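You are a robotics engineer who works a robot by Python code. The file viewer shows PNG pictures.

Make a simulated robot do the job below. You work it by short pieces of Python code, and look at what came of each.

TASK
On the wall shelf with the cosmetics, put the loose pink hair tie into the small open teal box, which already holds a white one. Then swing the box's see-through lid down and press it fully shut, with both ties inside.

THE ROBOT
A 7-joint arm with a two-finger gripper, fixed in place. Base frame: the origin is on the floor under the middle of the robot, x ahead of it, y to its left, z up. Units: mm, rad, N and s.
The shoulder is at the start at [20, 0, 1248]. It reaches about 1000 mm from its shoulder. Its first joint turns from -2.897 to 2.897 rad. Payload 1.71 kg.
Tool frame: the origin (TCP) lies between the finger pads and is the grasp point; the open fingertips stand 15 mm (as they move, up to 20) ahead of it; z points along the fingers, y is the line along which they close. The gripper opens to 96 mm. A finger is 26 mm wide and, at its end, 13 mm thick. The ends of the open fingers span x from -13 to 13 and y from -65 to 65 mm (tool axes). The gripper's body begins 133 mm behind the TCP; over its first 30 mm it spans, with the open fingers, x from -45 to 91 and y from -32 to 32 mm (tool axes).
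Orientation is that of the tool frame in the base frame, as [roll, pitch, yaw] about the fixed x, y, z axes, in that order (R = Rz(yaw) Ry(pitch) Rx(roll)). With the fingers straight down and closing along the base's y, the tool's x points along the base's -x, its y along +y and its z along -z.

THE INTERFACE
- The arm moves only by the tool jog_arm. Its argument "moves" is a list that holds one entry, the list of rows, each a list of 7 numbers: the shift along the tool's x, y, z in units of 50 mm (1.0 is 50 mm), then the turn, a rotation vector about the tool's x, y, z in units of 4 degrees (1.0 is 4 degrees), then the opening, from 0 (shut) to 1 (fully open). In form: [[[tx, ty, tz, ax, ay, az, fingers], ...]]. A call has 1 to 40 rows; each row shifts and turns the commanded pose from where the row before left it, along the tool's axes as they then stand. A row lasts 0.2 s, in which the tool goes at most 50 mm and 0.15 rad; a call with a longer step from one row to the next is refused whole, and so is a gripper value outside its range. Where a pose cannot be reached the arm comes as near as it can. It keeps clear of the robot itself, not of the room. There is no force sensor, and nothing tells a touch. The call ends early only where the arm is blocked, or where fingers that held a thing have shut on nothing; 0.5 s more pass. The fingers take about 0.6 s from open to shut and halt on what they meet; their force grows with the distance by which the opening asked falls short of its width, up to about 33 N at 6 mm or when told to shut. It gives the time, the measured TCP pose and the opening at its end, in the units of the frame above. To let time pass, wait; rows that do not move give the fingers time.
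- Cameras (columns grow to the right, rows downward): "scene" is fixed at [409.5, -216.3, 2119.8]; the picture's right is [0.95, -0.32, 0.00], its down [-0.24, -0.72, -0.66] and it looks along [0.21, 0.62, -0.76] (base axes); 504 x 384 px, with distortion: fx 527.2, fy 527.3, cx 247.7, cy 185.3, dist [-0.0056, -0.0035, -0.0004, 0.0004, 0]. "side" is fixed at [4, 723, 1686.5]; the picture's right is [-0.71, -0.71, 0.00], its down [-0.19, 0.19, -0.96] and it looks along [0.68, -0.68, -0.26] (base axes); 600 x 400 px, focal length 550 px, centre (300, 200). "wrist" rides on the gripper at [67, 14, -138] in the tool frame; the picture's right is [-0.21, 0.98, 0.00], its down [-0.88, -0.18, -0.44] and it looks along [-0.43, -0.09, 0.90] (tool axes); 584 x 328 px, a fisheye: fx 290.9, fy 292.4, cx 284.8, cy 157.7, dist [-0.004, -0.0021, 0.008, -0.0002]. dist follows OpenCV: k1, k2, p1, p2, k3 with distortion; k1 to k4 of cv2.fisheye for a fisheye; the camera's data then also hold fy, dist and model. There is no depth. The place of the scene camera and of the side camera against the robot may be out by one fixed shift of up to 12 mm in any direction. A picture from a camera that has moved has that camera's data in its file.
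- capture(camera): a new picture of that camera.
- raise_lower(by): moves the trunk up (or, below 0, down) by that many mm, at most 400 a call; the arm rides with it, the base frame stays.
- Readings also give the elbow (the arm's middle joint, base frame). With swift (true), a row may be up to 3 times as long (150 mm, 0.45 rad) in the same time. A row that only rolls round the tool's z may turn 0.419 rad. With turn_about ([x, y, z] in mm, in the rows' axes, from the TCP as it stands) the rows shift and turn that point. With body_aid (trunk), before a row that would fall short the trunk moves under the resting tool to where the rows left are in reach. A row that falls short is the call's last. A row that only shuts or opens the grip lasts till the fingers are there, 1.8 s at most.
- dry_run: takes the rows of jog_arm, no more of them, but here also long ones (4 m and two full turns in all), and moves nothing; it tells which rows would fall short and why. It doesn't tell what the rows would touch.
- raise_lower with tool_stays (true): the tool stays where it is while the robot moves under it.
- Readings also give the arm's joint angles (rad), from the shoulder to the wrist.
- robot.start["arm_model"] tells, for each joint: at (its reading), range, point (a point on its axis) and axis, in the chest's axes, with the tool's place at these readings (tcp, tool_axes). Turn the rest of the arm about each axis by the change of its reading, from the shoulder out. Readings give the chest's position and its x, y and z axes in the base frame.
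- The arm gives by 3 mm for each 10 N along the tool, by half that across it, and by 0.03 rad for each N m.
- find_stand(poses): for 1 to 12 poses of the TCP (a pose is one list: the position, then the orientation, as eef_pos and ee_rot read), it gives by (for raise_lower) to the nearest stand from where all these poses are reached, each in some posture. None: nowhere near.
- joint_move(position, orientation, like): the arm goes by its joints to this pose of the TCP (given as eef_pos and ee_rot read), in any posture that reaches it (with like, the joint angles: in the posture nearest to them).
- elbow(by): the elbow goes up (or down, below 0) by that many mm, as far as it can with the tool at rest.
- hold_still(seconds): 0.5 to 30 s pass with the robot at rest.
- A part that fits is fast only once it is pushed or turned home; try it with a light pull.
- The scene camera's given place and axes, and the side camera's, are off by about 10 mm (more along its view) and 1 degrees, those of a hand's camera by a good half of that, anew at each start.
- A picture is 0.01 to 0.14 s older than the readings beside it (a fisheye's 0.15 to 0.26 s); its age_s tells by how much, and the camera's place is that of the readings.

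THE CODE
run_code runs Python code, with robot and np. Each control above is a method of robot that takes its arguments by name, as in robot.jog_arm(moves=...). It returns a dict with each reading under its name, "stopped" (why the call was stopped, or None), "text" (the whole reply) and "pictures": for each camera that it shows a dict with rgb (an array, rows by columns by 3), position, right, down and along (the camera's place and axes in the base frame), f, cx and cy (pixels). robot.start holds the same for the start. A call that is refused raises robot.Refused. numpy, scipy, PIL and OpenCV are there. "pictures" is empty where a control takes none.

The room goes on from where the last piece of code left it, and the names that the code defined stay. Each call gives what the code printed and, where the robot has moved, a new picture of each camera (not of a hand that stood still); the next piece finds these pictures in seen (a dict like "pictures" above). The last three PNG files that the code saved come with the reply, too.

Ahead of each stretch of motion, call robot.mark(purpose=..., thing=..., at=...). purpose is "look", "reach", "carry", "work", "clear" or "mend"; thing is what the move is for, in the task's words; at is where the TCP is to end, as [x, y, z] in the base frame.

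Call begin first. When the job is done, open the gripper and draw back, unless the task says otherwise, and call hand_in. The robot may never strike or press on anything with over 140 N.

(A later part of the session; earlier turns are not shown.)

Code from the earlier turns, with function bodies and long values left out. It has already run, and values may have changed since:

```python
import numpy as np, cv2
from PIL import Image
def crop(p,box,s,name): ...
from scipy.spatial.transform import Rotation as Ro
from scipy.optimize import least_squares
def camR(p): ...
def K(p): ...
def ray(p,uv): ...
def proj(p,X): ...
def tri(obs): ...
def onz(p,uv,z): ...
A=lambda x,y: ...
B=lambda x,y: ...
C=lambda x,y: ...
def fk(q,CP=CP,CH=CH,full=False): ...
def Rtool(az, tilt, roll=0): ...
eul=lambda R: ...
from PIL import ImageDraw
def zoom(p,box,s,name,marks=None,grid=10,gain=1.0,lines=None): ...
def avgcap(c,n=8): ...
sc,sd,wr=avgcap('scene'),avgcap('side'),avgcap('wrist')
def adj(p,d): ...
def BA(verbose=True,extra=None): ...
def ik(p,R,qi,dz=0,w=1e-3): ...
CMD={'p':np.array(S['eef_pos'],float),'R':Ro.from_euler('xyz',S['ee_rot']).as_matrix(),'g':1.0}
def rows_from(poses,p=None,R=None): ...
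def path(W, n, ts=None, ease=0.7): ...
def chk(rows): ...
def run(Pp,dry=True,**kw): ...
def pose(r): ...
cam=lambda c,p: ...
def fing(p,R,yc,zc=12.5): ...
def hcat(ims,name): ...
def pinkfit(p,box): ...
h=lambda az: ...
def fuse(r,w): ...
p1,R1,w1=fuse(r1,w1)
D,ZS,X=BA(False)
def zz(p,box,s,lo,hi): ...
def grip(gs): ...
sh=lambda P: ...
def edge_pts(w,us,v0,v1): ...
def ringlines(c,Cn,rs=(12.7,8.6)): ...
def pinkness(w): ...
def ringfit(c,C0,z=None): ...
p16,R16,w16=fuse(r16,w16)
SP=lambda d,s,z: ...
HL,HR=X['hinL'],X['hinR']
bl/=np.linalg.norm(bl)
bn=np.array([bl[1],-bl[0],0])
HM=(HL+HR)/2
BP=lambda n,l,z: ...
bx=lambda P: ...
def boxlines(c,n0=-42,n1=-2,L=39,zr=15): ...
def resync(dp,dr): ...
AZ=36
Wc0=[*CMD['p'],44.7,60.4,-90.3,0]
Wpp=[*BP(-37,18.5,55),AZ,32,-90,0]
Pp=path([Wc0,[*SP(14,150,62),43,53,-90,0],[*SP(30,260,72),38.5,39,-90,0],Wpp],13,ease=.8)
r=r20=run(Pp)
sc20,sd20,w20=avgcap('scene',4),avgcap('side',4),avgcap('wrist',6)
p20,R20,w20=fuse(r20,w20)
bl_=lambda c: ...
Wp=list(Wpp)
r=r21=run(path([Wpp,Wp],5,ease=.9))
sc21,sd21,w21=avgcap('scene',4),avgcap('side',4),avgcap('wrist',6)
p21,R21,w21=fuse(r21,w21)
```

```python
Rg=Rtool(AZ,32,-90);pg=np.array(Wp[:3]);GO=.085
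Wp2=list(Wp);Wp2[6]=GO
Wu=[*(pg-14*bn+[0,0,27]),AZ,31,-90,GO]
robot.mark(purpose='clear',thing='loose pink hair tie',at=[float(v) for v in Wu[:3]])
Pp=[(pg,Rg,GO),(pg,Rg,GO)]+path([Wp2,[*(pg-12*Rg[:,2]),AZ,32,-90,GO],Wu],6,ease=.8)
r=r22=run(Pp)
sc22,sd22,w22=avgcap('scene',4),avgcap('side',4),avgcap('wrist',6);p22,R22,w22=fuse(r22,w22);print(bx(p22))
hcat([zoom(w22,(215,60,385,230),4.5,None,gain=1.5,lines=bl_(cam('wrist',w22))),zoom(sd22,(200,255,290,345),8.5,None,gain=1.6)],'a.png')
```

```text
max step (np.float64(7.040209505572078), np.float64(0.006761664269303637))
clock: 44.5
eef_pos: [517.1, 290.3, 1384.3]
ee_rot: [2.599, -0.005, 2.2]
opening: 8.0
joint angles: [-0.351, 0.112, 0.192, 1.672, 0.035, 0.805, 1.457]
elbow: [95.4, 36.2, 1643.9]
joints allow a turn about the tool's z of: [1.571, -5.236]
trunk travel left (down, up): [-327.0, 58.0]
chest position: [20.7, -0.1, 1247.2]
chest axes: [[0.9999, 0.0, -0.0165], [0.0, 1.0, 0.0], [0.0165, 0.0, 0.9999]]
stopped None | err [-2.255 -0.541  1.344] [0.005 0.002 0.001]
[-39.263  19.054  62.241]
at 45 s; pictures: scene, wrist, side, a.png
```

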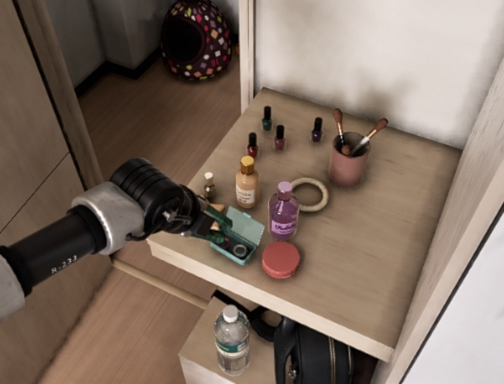

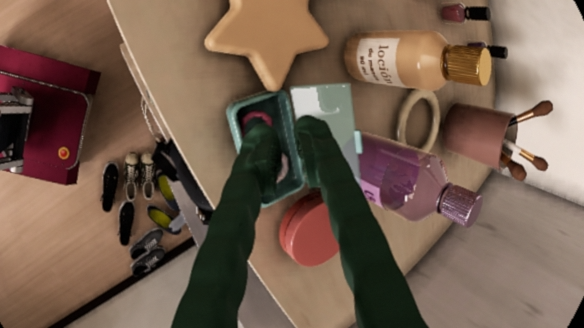

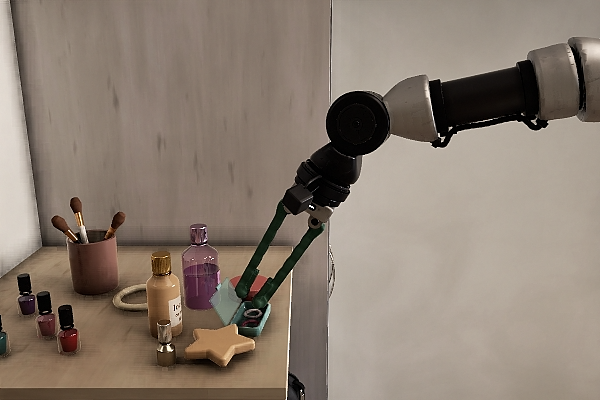

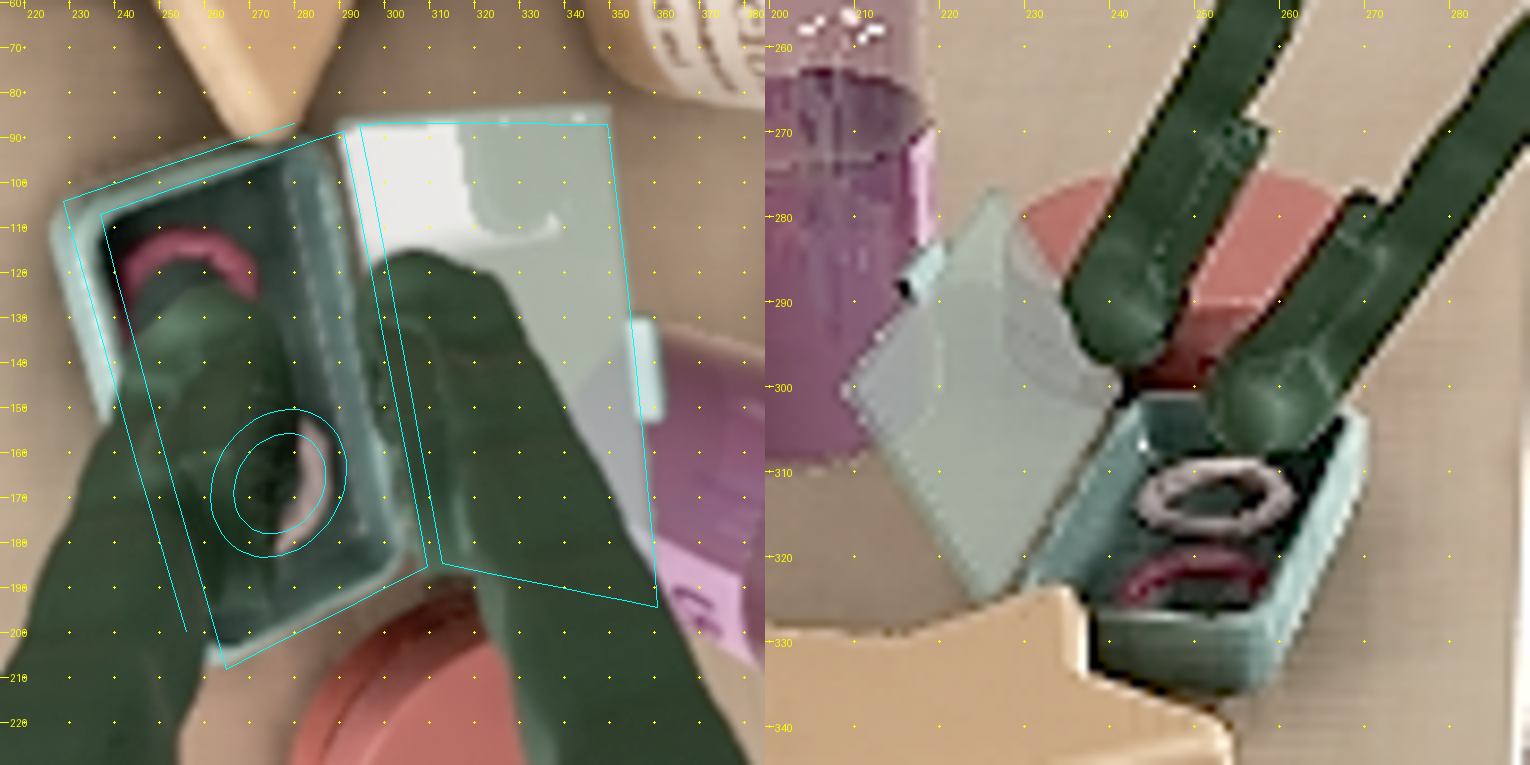

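```python
cw,cd,cs=cam('wrist',w22),cam('side',sd22),cam('scene',sc22)
def lidpts(dn,dl,yaw,ang,Lh=38.7,W=41.5):
    Rz=Ro.from_rotvec([0,0,np.radians(yaw)]).as_matrix();o=BP(dn,dl,15.6);n=Rz@bn;l=Rz@bl
    u=-n*np.cos(np.radians(ang))+np.array([0,0,1])*np.sin(np.radians(ang))
    return {'hL':o+Lh*l,'hR':o-Lh*l,'tL':o+Lh*l+W*u,'tR':o-Lh*l+W*u,'tab':o+(W+1.2)*u}
obs=[(cw,'hL',(289.5,85.7)),(cw,'tL',(350.3,83)),(cw,'tab',(357.8,141.6)),(cd,'tL',(208.2,300.3)),(cd,'tR',(226.6,276.3)),(cd,'hL',(225.3,325.5)),(cd,'hR',(242,299.5))]
s=least_squares(lambda x:np.concatenate([proj(c,lidpts(*x)[k])-uv for c,k,uv in obs]),[0,0,0,115]);print(s.x,s.fun.round(1))
LP=lidpts(*s.x)
for k,v in LP.items():print(k,bx(v))
zoom(sc22,(195,190,285,280),10,'a.png',gain=1.4,lines=[proj(cs,[LP[k] for k in ('hL','tL','tR','hR','hL')])])
for tilt in (5,10,15):
    Pp=path([Wu,[*BP(0,8,95),AZ,(31+tilt)/2,-90,0],[*BP(38,4,88),AZ,tilt,-90,0],[*BP(38,4,60),AZ,tilt,-90,0]],12)
    print(tilt,robot.dry_run(moves=[rows_from(Pp)])['text'],ik(Pp[-4][0],Pp[-4][1],np.array(r22['joint angles'])))
```

```text
[ -4.393   1.768  -1.602 122.26 ] [ 0.5  0.5 -0.4  0.1 -0.5 -0.7 -0.3 -0.9 -0.   0.  -0.1 -0.1  0.2  0.6]
hL [-3.312 40.453 15.6  ]
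hR [ -5.475 -36.916  15.6  ]
tL [18.831 39.834 50.694]
tR [ 16.668 -37.536  50.694]
tab [18.39   1.131 51.708]
5 would fall short: row 9 (row 9: the arm is stretched; short by 4.0 mm and 0.017 rad; another posture of the arm reaches the last pose; with body_aid the robot looks for a place from which the rows are in reach) (array([-0.512,  0.773,  0.104,  0.396, -0.08 ,  1.864,  1.497]), np.float64(0.00726487596562043))
10 every row is in reach (array([-0.482,  0.624,  0.127,  0.698, -0.073,  1.629,  1.509]), np.float64(0.0022809743428669127))
15 every row is in reach (array([-0.458,  0.53 ,  0.142,  0.885, -0.065,  1.454,  1.511]), np.float64(0.0013948348255656087))
at 45 s; pictures: scene, wrist, side, a.png
```

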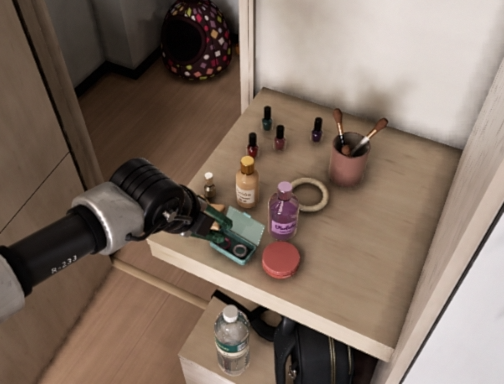

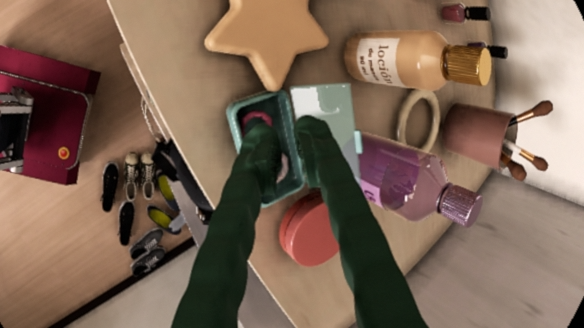

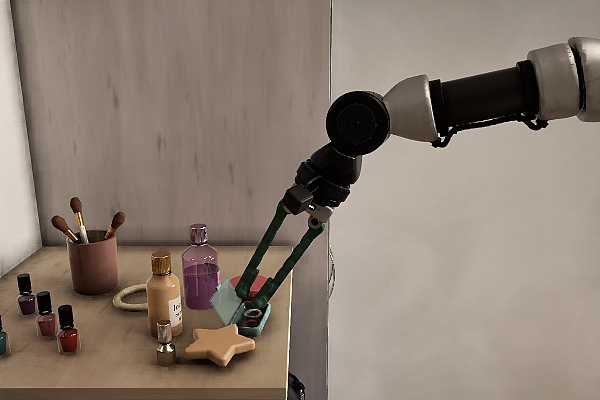

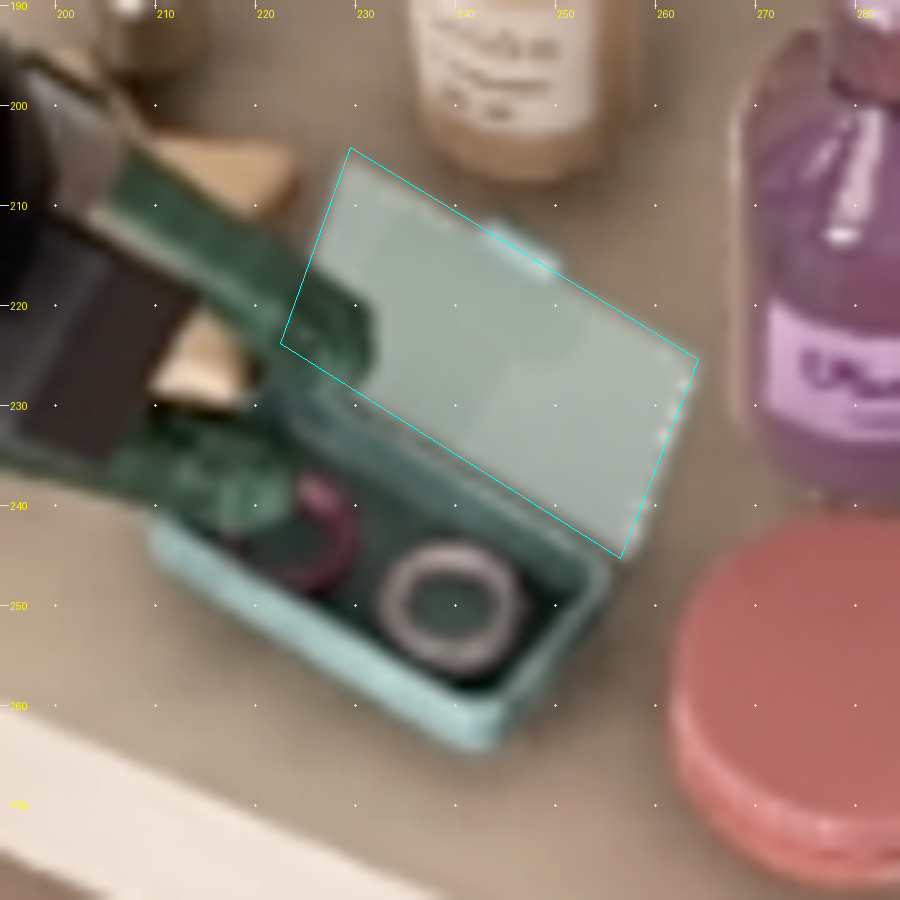

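```python
resync([-2.1,-.6,1.0],[.004,.001,.001])
TAU=12;AZ2=35;LC=3.0;HN,HZ=-5.0,15.6
OUT=np.array([(-19.5,-20),(-17.3,13.5),(-16.6,14.9),(-15.5,16),(-13.4,17.7),(-11,19),(-9,19.6),(-7,19.8),(-3,18.5)])
def tcp_for(phi,hn=None,tau=TAU):
    hn=HN if hn is None else hn
    t=np.radians(tau);yt=np.array([np.cos(t),np.sin(t)]);zt=np.array([np.sin(t),-np.cos(t)])
    f=np.radians(phi);u=np.array([-np.cos(f),np.sin(f)]);m=np.array([np.sin(f),np.cos(f)]);H=np.array([hn,HZ])+1.2*m
    fc=90-tau-3.8
    if phi>=fc: return H+43.5*u-(-17.6*yt+8.5*zt)
    P=OUT[:,:1]*yt+OUT[:,1:]*zt
    rc=np.interp(phi,[0,fc],[41.5,38.5])   # radius of the outer corner along the lid
    return H+(rc-P[1]@u)*u-(P[1:]@m).min()*m
for f in (128,122,110,100,90,75,74,60,45,30,15,5,0):print(f,tcp_for(f))
LW=lambda nz,g=0:[*BP(nz[0],LC,nz[1]),AZ2,TAU,-90,g]
Wu2=[*CMD['p'],AZ,31,-90,GO]
st=tcp_for(122)+[5,0]
Pp=path([Wu2,[*BP(-22,13,82),AZ,23,-90,0],[*BP(14,6,88),AZ2,15,-90,0],[*BP(st[0]-3,LC,77),AZ2,TAU,-90,0],LW(st)],12,ease=.6)
for p,R,g in Pp:
    tips=np.array([bx(p+R@[0,s*y,z]) for y,z in OUT for s in (1,-1)]);print(round(np.hypot(tips[:,0]-18.7,tips[:,2]-52.5).min()),end=' ')
robot.mark(purpose='reach',thing="box's see-through lid",at=[float(v) for v in LW(st)[:3]])
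r=r23=run(Pp)
sd23,w23=avgcap('side',4),avgcap('wrist',4);p23,R23,w23=fuse(r23,w23);print(bx(p23))
hcat([zoom(w23,(150,60,350,240),4,None,gain=1.5),zoom(sd23,(170,250,280,345),7.5,None,gain=1.6)],'a.png')
```

```text
128 [38.175 61.113]
122 [34.517 63.828]
110 [26.454 68.04 ]
100 [19.184 70.204]
90 [11.648 71.074]
75 [ 0.349 69.902]
74 [-0.346 69.749]
60 [-9.383 66.841]
45 [-17.971  61.433]
30 [-24.848  54.151]
15 [-29.546  46.116]
5 [-31.623  40.601]
0 [-32.385  37.843]
35 34 32 30 26 21 18 16 12 9 6 9 max step (np.float64(11.616747256484055), np.float64(0.04176552205924235))
clock: 47.4
eef_pos: [589.7, 323.1, 1385.6]
ee_rot: [2.931, -0.003, 2.186]
opening: 0.0
joint angles: [-0.457, 0.567, 0.154, 0.89, -0.082, 1.466, 1.529]
elbow: [238.1, 114.0, 1564.3]
joints allow a turn about the tool's z of: [1.571, -4.712]
trunk travel left (down, up): [-327.0, 58.0]
chest position: [21.0, -0.3, 1247.2]
chest axes: [[0.9999, 0.0, -0.0168], [0.0, 1.0, 0.0002], [0.0168, -0.0002, 0.9999]]
stopped None | err [-0.465  0.083 -0.184] [0.003 0.001 0.004]
[39.475  2.874 63.129]
at 47 s; pictures: scene, wrist, side, a.png
```

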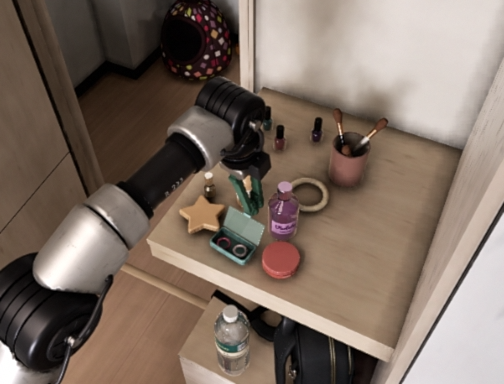

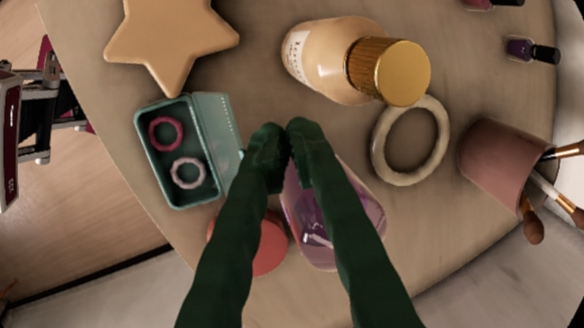

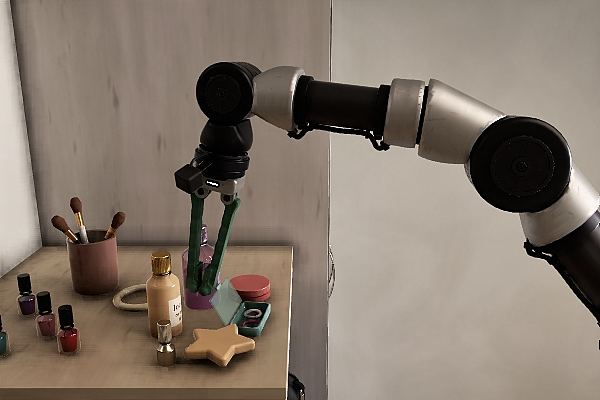

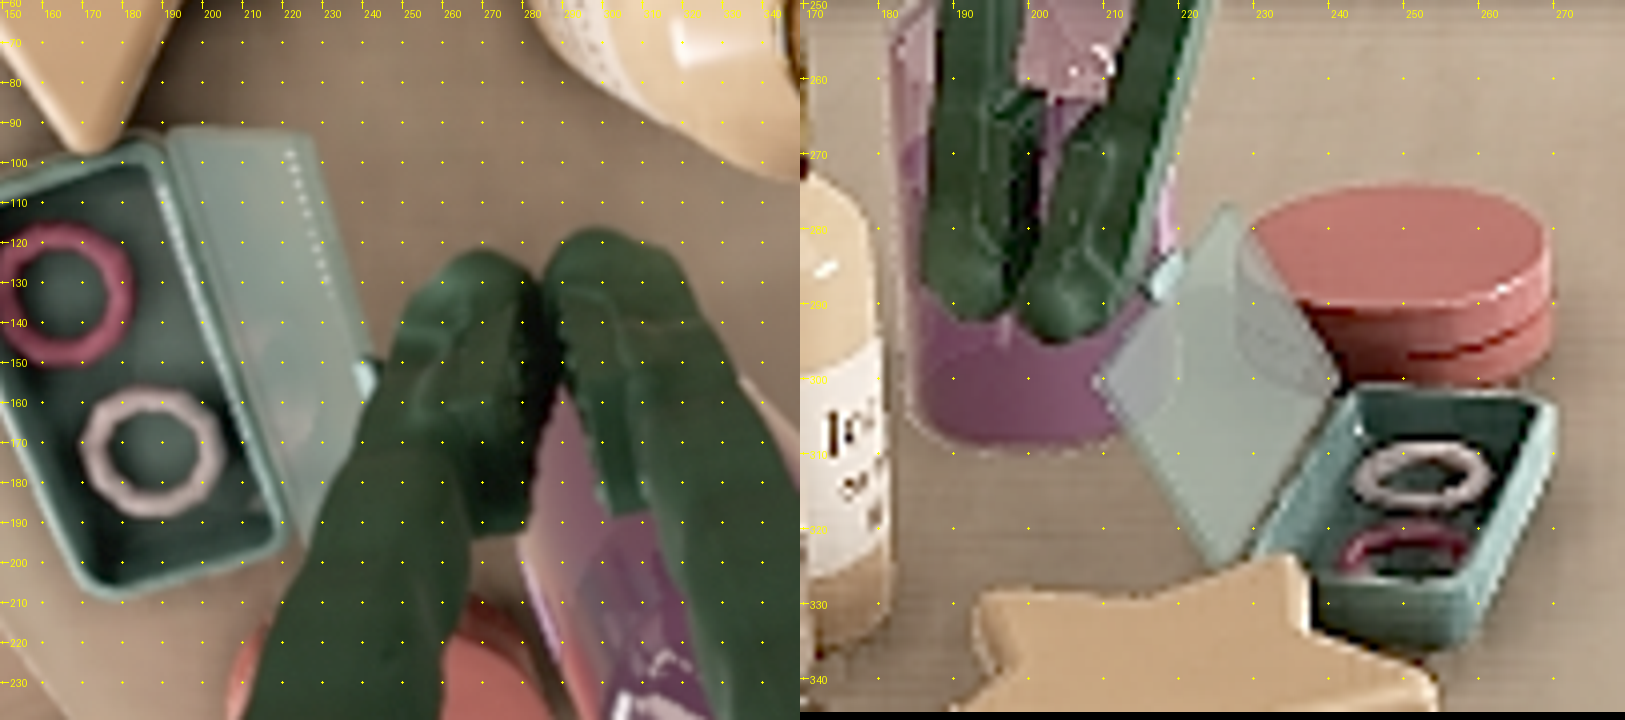

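```python
Rl=Rtool(AZ2,TAU,-90)
LPo=lambda nz:(BP(nz[0],LC,nz[1]),Rl,0)
robot.mark(purpose='work',thing="box's see-through lid",at=[float(v) for v in LW(tcp_for(0))[:3]])
Pp=[LPo(st+[-2,-1]),LPo(tcp_for(122)+[0,-1.5])]+[LPo(tcp_for(f)+[0,dz]) for f,dz in ((116,-1.3),(109,-1.1),(102,-.9),(95,-.7),(90,-.5))]
r=r24=run(Pp)
sc24,sd24,w24=avgcap('scene',4),avgcap('side',4),avgcap('wrist',4);p24,R24,w24=fuse(r24,w24);print(bx(p24))
hcat([zoom(w24,(150,60,350,240),4,None,gain=1.5),zoom(sd24,(185,250,295,345),7.5,None,gain=1.6)],'a.png')
```

```text
max step (np.float64(5.397935572312081), np.float64(0.0))
clock: 49.2
eef_pos: [568.0, 306.7, 1392.6]
ee_rot: [2.931, -0.001, 2.188]
opening: 0.0
joint angles: [-0.436, 0.475, 0.157, 1.026, -0.07, 1.421, 1.524]
elbow: [215.4, 96.4, 1589.5]
joints allow a turn about the tool's z of: [1.571, -4.887]
trunk travel left (down, up): [-327.0, 58.0]
chest position: [21.0, -0.0, 1247.2]
chest axes: [[0.9999, 0.0, -0.0167], [0.0, 1.0, -0.0001], [0.0167, 0.0001, 0.9999]]
stopped None | err [0.401 0.037 0.07 ] [ 0.001 -0.     0.006]
[11.95   1.999 70.596]
at 49 s; pictures: scene, wrist, side, a.png
```

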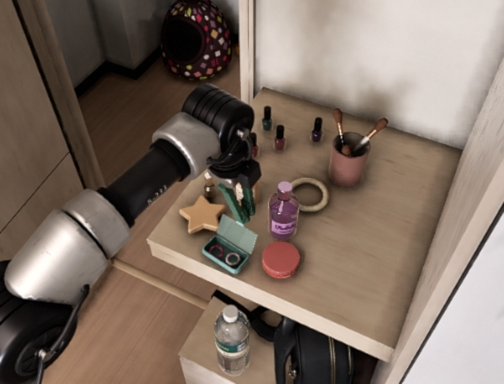

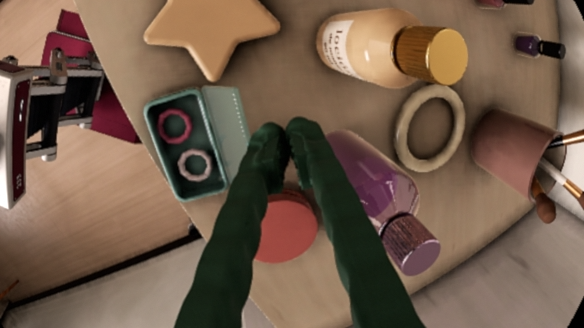

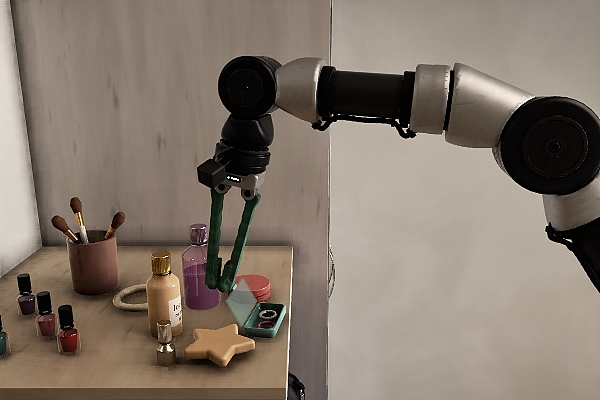

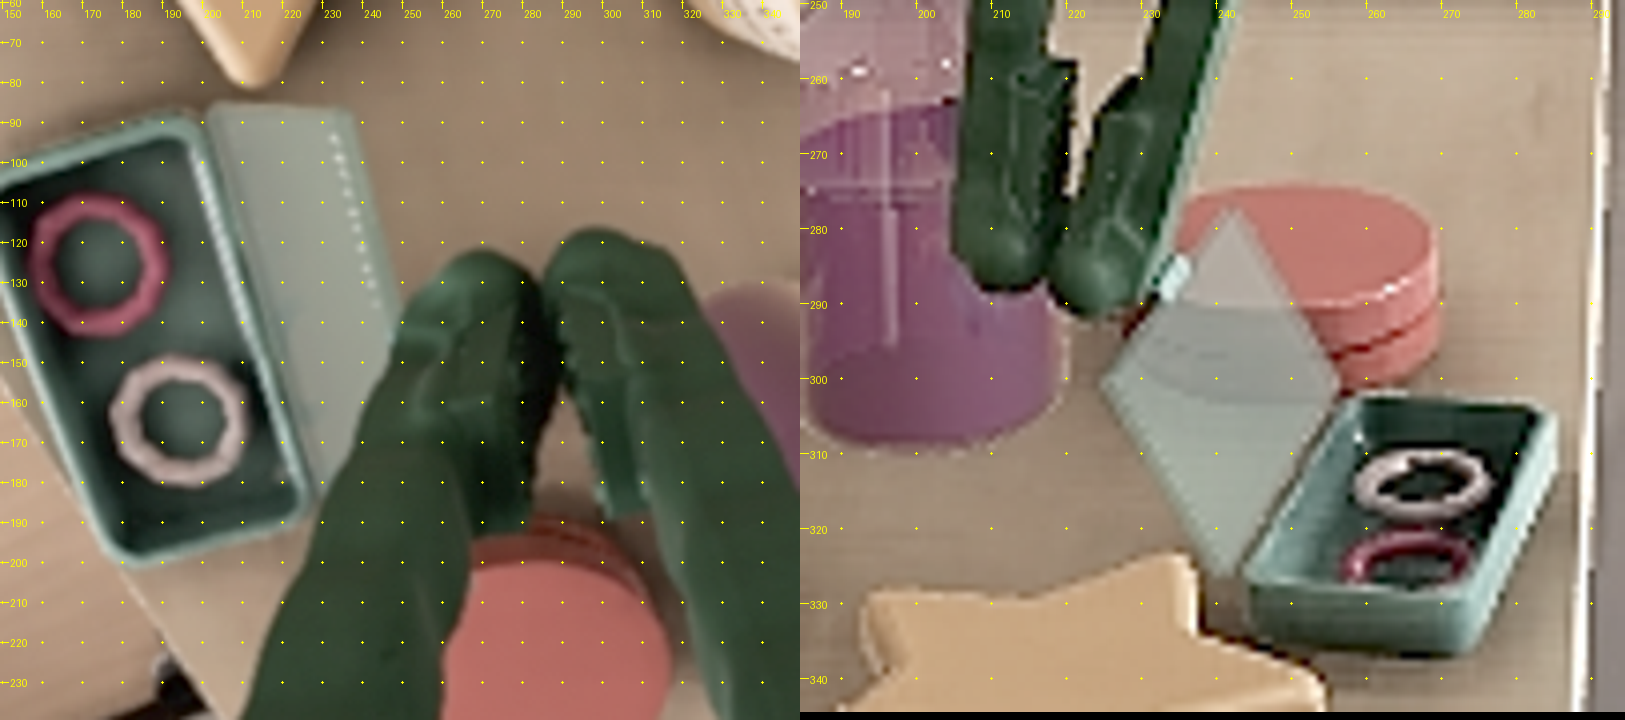

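```python
def boxm(dn,dl,yaw,ang,pitch=0):
    # hinge axis middle at (dn,dl); pitch lifts the rear about the front bottom edge
    Rz=Ro.from_rotvec([0,0,np.radians(yaw)]).as_matrix();n=Rz@bn;l=Rz@bl;up=np.array([0,0,1.])
    f0=BP(dn,dl,1)-42*n;c,s=np.cos(np.radians(pitch)),np.sin(np.radians(pitch));n,up=c*n+s*up,c*up-s*n
    P=lambda a,b,z:f0+(a+42)*n+b*l+(z-1)*up
    o=P(0,0,15.2);a=np.radians(ang);u=-n*np.cos(a)+up*np.sin(a);m=n*np.sin(a)+up*np.cos(a);o=o+m;L=38.7
    return {'hL':o+L*l,'hR':o-L*l,'tL':o+L*l+42*u,'tR':o-L*l+42*u,'tab':o+43.4*u,
      'FL':P(-42,L,15),'FR':P(-42,-L,15),'BL':P(-1.7,L,15),'BR':P(-1.7,-L,15),'fl':P(-42,L,1),'fr':P(-42,-L,1),'bl':P(-1.7,L,1),'white':P(-21.7,-15.8,7.5)}
def mlines(c,M):
    o=[]
    for ks in (('hL','tL','tR','hR','hL'),('FL','FR','BR','BL','FL'),('fr','fl','bl')):
        Q=np.array([M[k] for k in ks]);o.append(proj(c,np.vstack([np.linspace(Q[i],Q[i+1],8) for i in range(len(Q)-1)])))
    return o
def boxfit(obs,x0):
    s=least_squares(lambda x:np.concatenate([proj(c,boxm(*x)[k])-uv for c,k,uv in obs]),x0);print(s.x,s.fun.round(1));return s.x
cw,cd,cs=cam('wrist',w24),cam('side',sd24),cam('scene',sc24)
xb=boxfit([(cw,'hL',(201.5,85.3)),(cw,'tL',(236.5,87.5)),(cw,'white',(194.2,164.5)),(cd,'white',(267.5,313.9)),(cd,'tL',(224.5,300.3)),(cd,'tR',(242.2,276.5)),(cd,'hL',(240.5,326.8)),(cd,'hR',(256.3,300.5)),(cd,'tab',(234,286.3))],[-25,0,0,120])
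M=boxm(*xb)
for k in ('fl','fr','tab'):print(k,sh(M[k]),bx(M[k]))
hcat([zoom(w24,(120,60,300,230),4.5,None,gain=1.3,lines=mlines(cw,M)),zoom(sd24,(205,255,300,345),8.5,None,gain=1.4,lines=mlines(cd,M))],'a.png')
```

```text
[-26.322  -0.247  -1.44  119.8  ] [ 0.9  0.5 -0.2 -0.5  0.  -0.3  0.7  0.2  0.5 -0.7 -0.2 -0.   0.8 -0.3  0.4  0.5 -0.6  0.3]
fl [ 18.353 357.473   1.   ] [-67.336  39.497   1.   ]
fr [  4.346 281.351   1.   ] [-69.282 -37.879   1.   ]
tab [ 74.722 307.751  52.364] [-3.893 -0.811 52.364]
at 49 s; pictures: a.png
```

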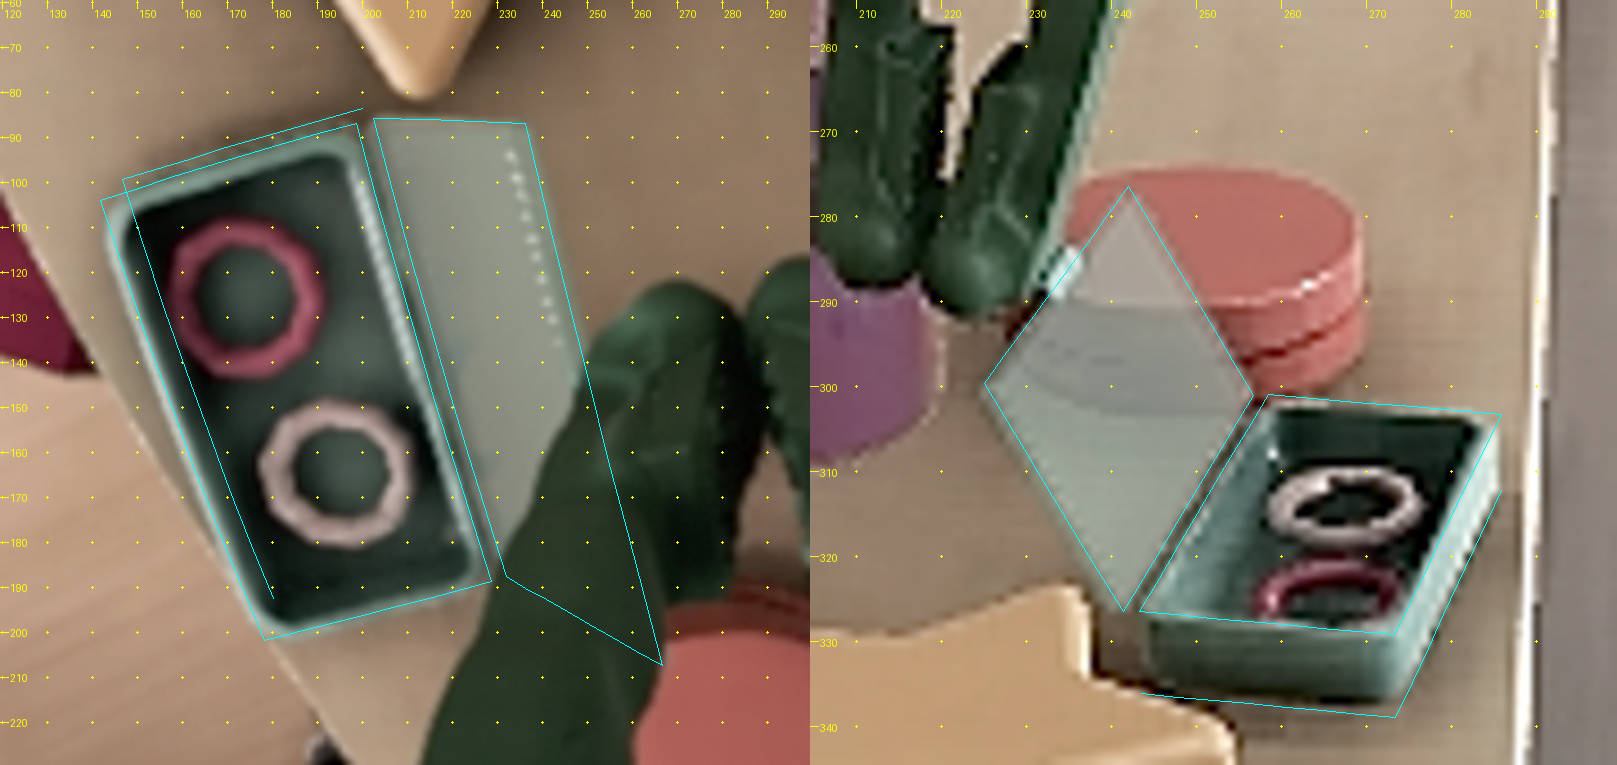

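```python
RB=6.8
FO=np.array([(-RB,-30),(-RB,0),(-4.8,4.8),(0,RB),(4,6),(8.5,3),(10.4,.5),(10.4,-30),(10.4,-100),(-1,-100),(-1,-30),(-RB,-30)]) # (outward, along) about the tip centre
def fstate(o):
    y=RB+.5185*o;s=(y-17)/129.4;return y,-116+129.4*np.sqrt(1-s*s),np.arcsin(s)
def ax2(tau):
    t=np.radians(tau);return np.array([np.cos(t),np.sin(t)]),np.array([np.sin(t),-np.cos(t)])
def outlines(nz,tau,o):
    y,z,ps=fstate(o);yt,zt=ax2(tau);res=[]
    for s in (-1,1):
        c=nz+s*y*yt+z*zt;a,b=ax2(tau+s*np.degrees(ps));res.append(c+FO[:,:1]*s*a+FO[:,1:]*b)
    return res
def fromAB(A_,B_):
    A_,B_=np.array(A_,float),np.array(B_,float);d=B_-A_;tau=np.degrees(np.arctan2(d[1],d[0]));o=(np.linalg.norm(d)/2-RB)/.5185
    return (A_+B_)/2-fstate(o)[1]*ax2(tau)[1],tau,o
def pinch(phi,hn,c=8,zA=10.3,gapA=0,gapB=0,lift=0):
    f=np.radians(phi);u=np.array([-np.cos(f),np.sin(f)]);m=np.array([np.sin(f),np.cos(f)])
    tab=np.array([hn,15.2])+44.6*u+2.1*m;A_=np.array([hn-42-RB-gapA,zA]);tb=45
    for i in range(20):
        a,b=ax2(tb)
        if phi>90-tb: B_=tab+(RB+gapB)*a+c*b
        else: B_=tab-c*u+(RB+gapB)*m
        B_=B_+[0,lift];nz,tau,o=fromAB(A_,B_);tb=tau+np.degrees(fstate(o)[2])
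    return nz,tau,o,B_
for f in (120,110,100,90,75,60,45,30,20):print(f,*pinch(f,-26.3))
def dense(Q,n=10): return np.vstack([np.linspace(Q[i],Q[i+1],n) for i in range(len(Q)-1)])
def box2(hn,phi):
    f=np.radians(phi);u=np.array([-np.cos(f),np.sin(f)]);m=np.array([np.sin(f),np.cos(f)]);H=np.array([hn,15.2])
    return np.array([H,H+44.6*u,H+44.6*u+2.1*m,H+2.1*m,(hn-1.7,15),(hn-1.7,1),(hn-42,1),(hn-42,15),(hn-1.7,15)])
def draw2(states,boxes,name):
    im=Image.new('RGB',(1100,800),'white');d=ImageDraw.Draw(im);T=lambda q:(650+q[0]*5,740-q[1]*5)
    d.line([T((-80,1)),T((80,1))],fill='brown')
    for b in boxes:d.line([T(q) for q in b],fill='teal',width=2)
    for s in states:
        for O,cn in zip(outlines(*s),('red','blue')):d.line([T(q) for q in O[:8]],fill=cn)
    im.save(name)
og=lambda o:float(np.clip((o+.4)/96.5,0,1));LC=-0.3;AZ2=34.5
PW=lambda nz,tau,o,*a:[*BP(nz[0],LC,nz[1]),AZ2,tau,-90,og(o)]
pre=pinch(120,-26.3,gapA=5,gapB=4);print(pre)
Wn=[*CMD['p'],35,12,-90,0]
Pp=path([Wn,[*BP(13,2,84),35,13,-90,0],PW((-8,90),19,30),PW((-36,68),25,80),PW(*pre)],16,ts=[0,.15,.38,.68,1],ease=.5)
sts=[]
for p,R,g in Pp:
    q=bx(p);tau=np.degrees(np.arccos(-R[2,2]));s=(q[[0,2]],tau,max(g*96.5-.4,0));sts.append(s)
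from scipy.spatial.distance import cdist
for lag in (0,1,2,-1):
    print(lag,[round(min(cdist(dense(O),dense(box2(-26.3,120),30)).min() for O in outlines(s[0],s[1],sts[int(np.clip(i-lag,0,len(sts)-1))][2]))) for i,s in enumerate(sts)])
draw2(sts,[box2(-26.3,120)],'a.png')
draw2([pinch(f,-26.3)[:3] for f in (120,90,60,30)],[box2(-26.3,f) for f in (120,90,60,30)],'b.png')
```

```text
120 [-37.877  39.6  ] 25.971249273668057 76.1716473431681 [ 8.14  50.847]
110 [-42.179  41.746] 30.369851221818763 72.32905534066893 [ 1.347 55.097]
100 [-46.789  43.195] 34.65176684766958 67.87446577886263 [-6.011 58.053]
90 [-51.573  43.893] 38.78368424433582 62.83948602022391 [-13.702  59.637]
75 [-58.744  43.483] 44.587276399329056 54.276963870885886 [-25.329  59.359]
60 [-65.435  41.37 ] 49.6480576567304 44.620092004606335 [-36.335  55.927]
45 [-71.095  37.773] 53.3484208329057 34.005570001462196 [-45.931  49.502]
30 [-75.304  33.411] 55.109962252038116 23.221482290047256 [-53.547  41.208]
20 [-77.465  30.698] 55.90602935177339 16.90668298107812 [-57.649  36.081]
(array([-38.287,  40.101]), np.float64(25.41370474362945), np.float64(84.38945052537343), array([11.228, 53.692]))
0 [4, 8, 12, 13, 12, 16, 25, 31, 29, 20, 15, 11, 7, 6, 5, 4]
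1 [4, 8, 12, 13, 13, 14, 21, 24, 22, 21, 15, 10, 7, 5, 5, 4]
2 [4, 8, 12, 13, 14, 15, 18, 20, 16, 14, 15, 10, 6, 5, 5, 4]
-1 [4, 8, 11, 10, 11, 19, 31, 37, 28, 20, 15, 11, 7, 6, 5, 4]
at 49 s; pictures: a.png, b.png
```

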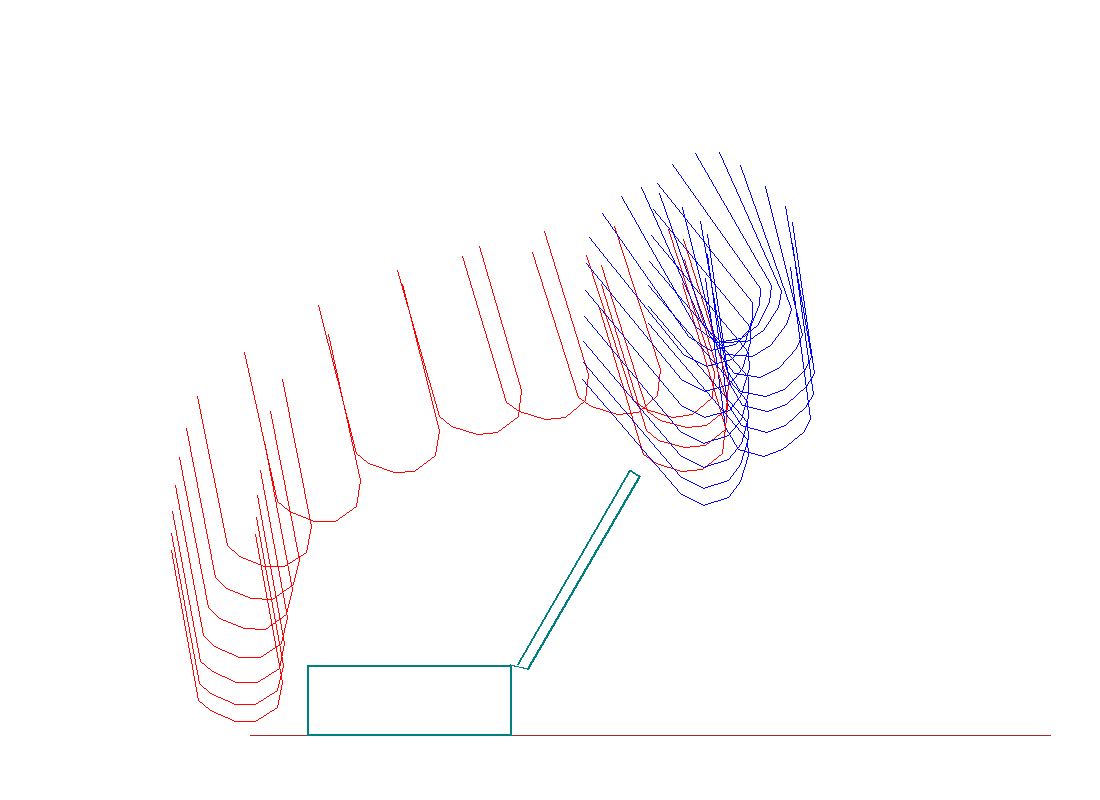

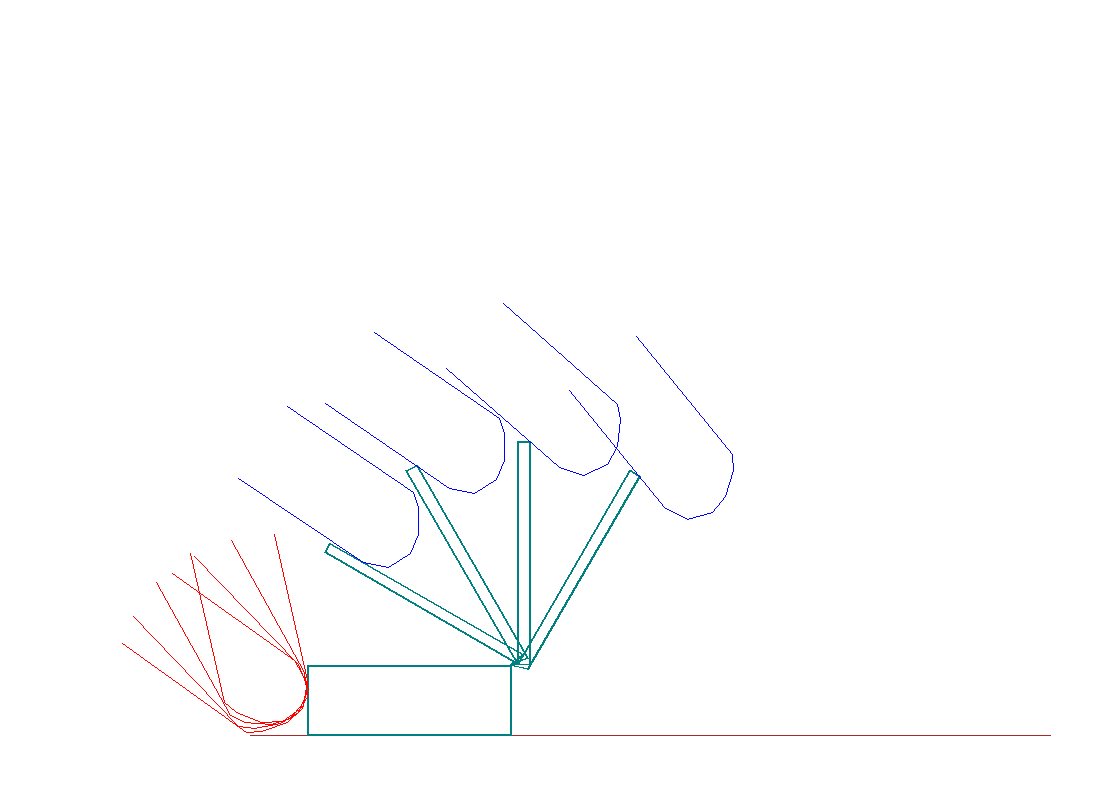

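```python
robot.mark(purpose='reach',thing="box's see-through lid",at=[float(v) for v in PW(*pre)[:3]])
r=r25=run(Pp)
def look(r,M=None,n=4):
    s_,d_,w_=avgcap('scene',n),avgcap('side',n),avgcap('wrist',n);p,R,w_=fuse(r,w_)
    y,z,_=fstate(r['opening']);tips=[p+R@[0,s*y,z] for s in (-1,1)]
    print('tcp',bx(p),'A',bx(tips[0]),'B',bx(tips[1]))
    cw,cd,cs=cam('wrist',w_),cam('side',d_),cam('scene',s_)
    hcat([zoom(w_,(170,60,410,250),3.6,None,gain=1.3,lines=M and mlines(cw,M)),zoom(d_,(195,255,315,350),7.2,None,gain=1.5,marks=proj(cd,tips),lines=M and mlines(cd,M))],'a.png')
    return cs,cd,cw
cs,cd,cw=look(r25,M)
```

```text
max step (np.float64(11.110555226873418), np.float64(0.03952094210561911))
clock: 52.9
eef_pos: [529.2, 273.1, 1359.9]
ee_rot: [2.699, 0.004, 2.174]
opening: 81.9
joint angles: [-0.36, 0.178, 0.162, 1.618, -0.002, 0.892, 1.48]
elbow: [120.2, 44.4, 1638.5]
joints allow a turn about the tool's z of: [1.571, -5.236]
trunk travel left (down, up): [-327.0, 58.0]
chest position: [20.8, -0.0, 1247.2]
chest axes: [[0.9999, 0.0, -0.0166], [0.0, 1.0, -0.0001], [0.0166, 0.0001, 0.9999]]
stopped None | err [ 0.098 -1.587 -2.158] [-0.004 -0.001  0.001]
tcp [-38.669  -2.097  38.917] A [-79.19   -1.245   9.403] B [ 9.825 -3.207 51.601]
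at 53 s; pictures: scene, wrist, side, a.png
```

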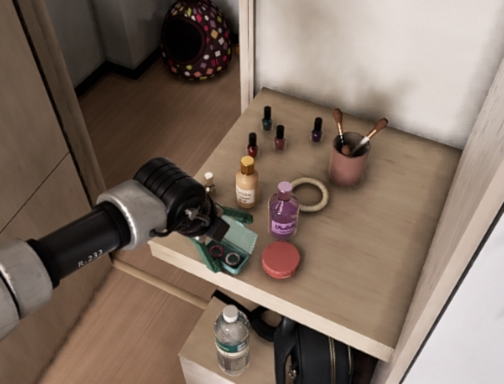

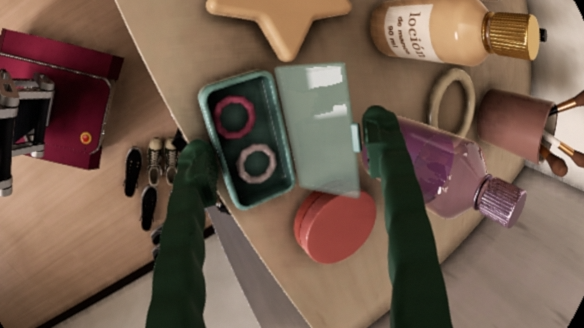

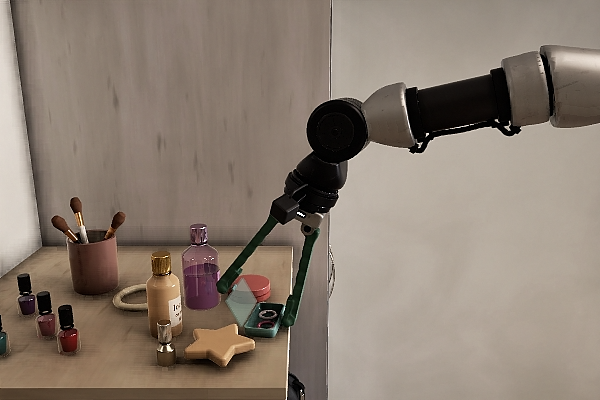

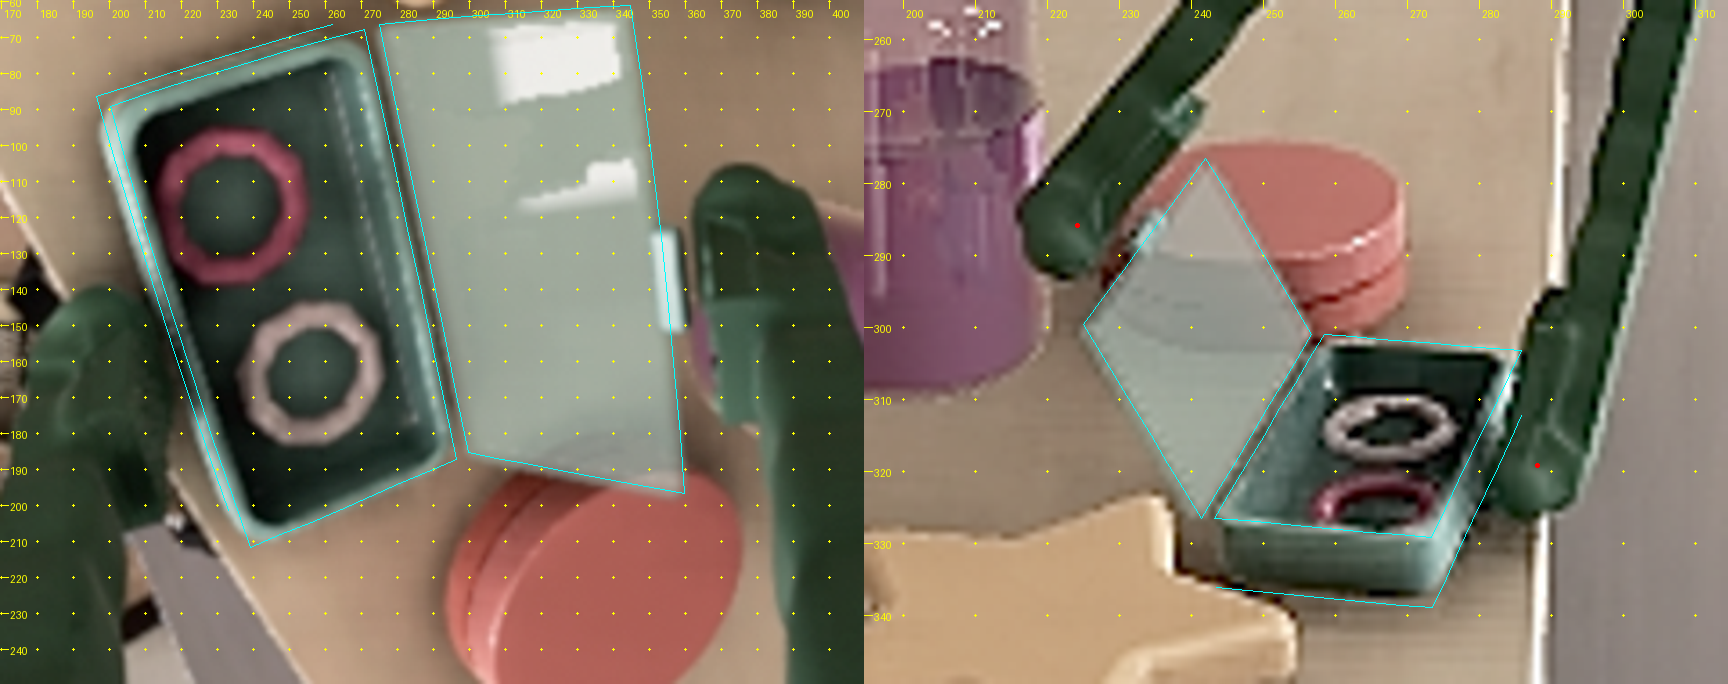

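```python
resync(-0.5*bn-1.3*bl+[0,0,-1.5],[-.002,0,0])
og=lambda o:float(np.clip((o+.4)/95.5,0,1))
def PP(nz,tau,o,*a): return (BP(nz[0],LC,nz[1]),Rtool(AZ2,tau,-90),og(o))
Pp=[PP(*pinch(f,hn,zA=10,lift=lf)) for f,hn,lf in ((122,-25,.5),(114,-22,.8),(106,-18,1),(99,-14.5,1),(92,-12.5,1))]
robot.mark(purpose='work',thing="box's see-through lid",at=[float(v) for v in BP(-54,0,31)])
r=r26=run(Pp)
cs,cd,cw=look(r26,boxm(-12.5,-.3,-1.4,92))
```

```text
max step (np.float64(3.2958470619479763), np.float64(0.06513800292231806))
clock: 54.3
eef_pos: [529.6, 277.6, 1366.1]
ee_rot: [2.46, 0.002, 2.173]
opening: 65.2
joint angles: [-0.314, 0.068, 0.182, 1.84, 0.098, 0.546, 1.391]
elbow: [78.4, 28.1, 1647.6]
joints allow a turn about the tool's z of: [1.745, -5.411]
trunk travel left (down, up): [-327.0, 58.0]
chest position: [20.8, 0.1, 1247.2]
chest axes: [[0.9999, 0.0, -0.0166], [0.0, 1.0, -0.0002], [0.0166, 0.0002, 0.9999]]
stopped None | err [-0.638  2.089  0.051] [ 0.001 -0.005  0.   ]
tcp [-35.841   0.553  44.46 ] A [-60.294   1.094  10.157] B [ 2.756 -0.376 61.323]
at 54 s; pictures: scene, wrist, side, a.png
```

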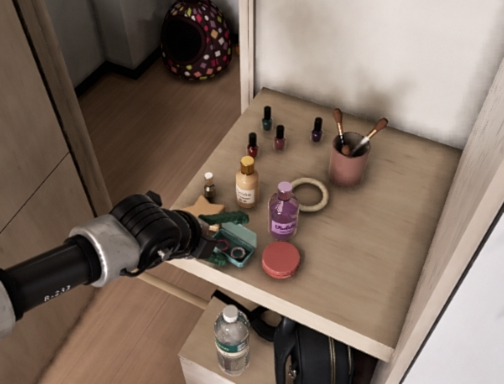

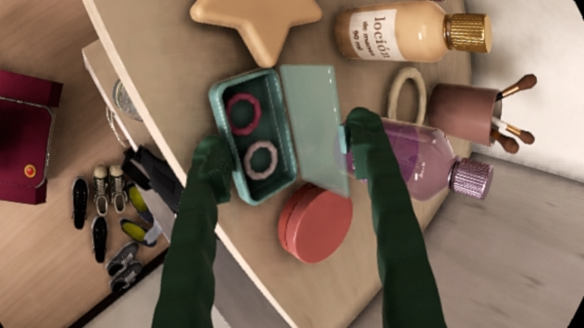

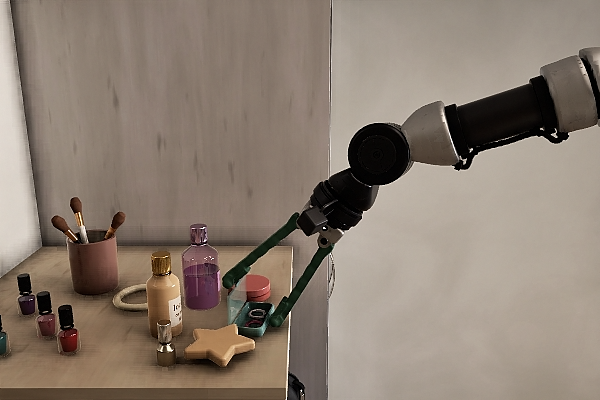

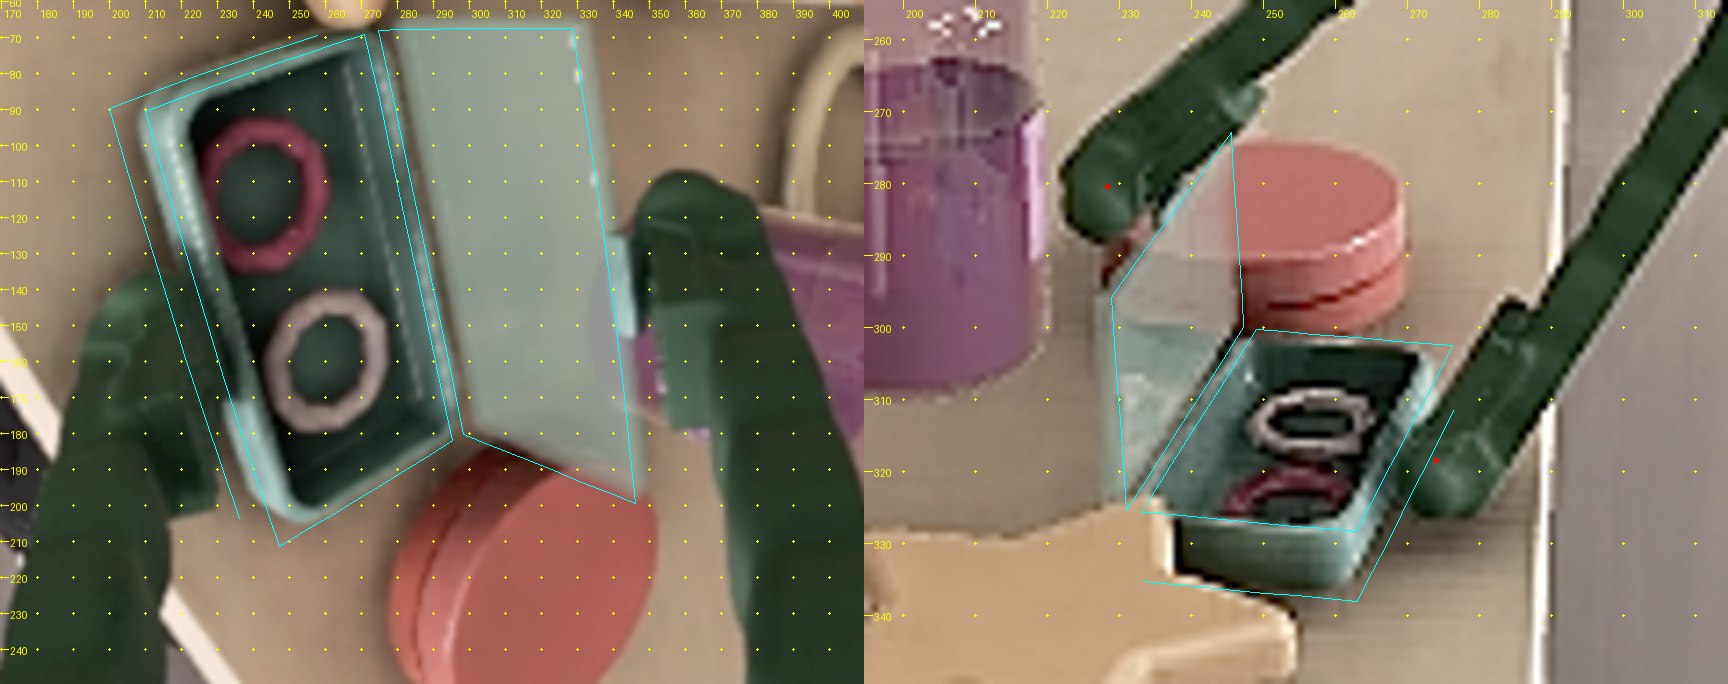

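```python
Pp=[PP(*pinch(f,-10.3,zA=za,gapA=2.2,lift=lf,c=c_)) for f,za,lf,c_ in ((84,10,.5,7),(77,10.2,.5,7.3),(69,10.4,.5,7.6),(61,10.7,.5,8),(53,11,.5,8),(45,11.3,.5,8.3),(38,11.6,.3,8.6),(31,12,0,9))]
r=r27=run(Pp)
cs,cd,cw=look(r27,boxm(-9.3,-.3,-1.4,31))
```

```text
max step (np.float64(3.6016746180725328), np.float64(0.0442795031817413))
clock: 56.4
eef_pos: [512.5, 263.6, 1355.9]
ee_rot: [2.283, -0.003, 2.173]
opening: 23.9
joint angles: [-0.218, -0.033, 0.237, 2.08, 0.469, 0.251, 1.018]
elbow: [42.3, 13.3, 1649.0]
joints allow a turn about the tool's z of: [1.92, -4.014]
trunk travel left (down, up): [-327.0, 58.0]
chest position: [20.7, -0.0, 1247.2]
chest axes: [[0.9999, 0.0, -0.0165], [0.0, 1.0, -0.0001], [0.0165, 0.0001, 0.9999]]
stopped None | err [ 0.099  1.016 -1.361] [0.001 0.003 0.   ]
tcp [-58.52    0.762  34.558] A [-60.931   0.892  11.286] B [-35.857   0.179  40.34 ]
at 56 s; pictures: scene, wrist, side, a.png
```

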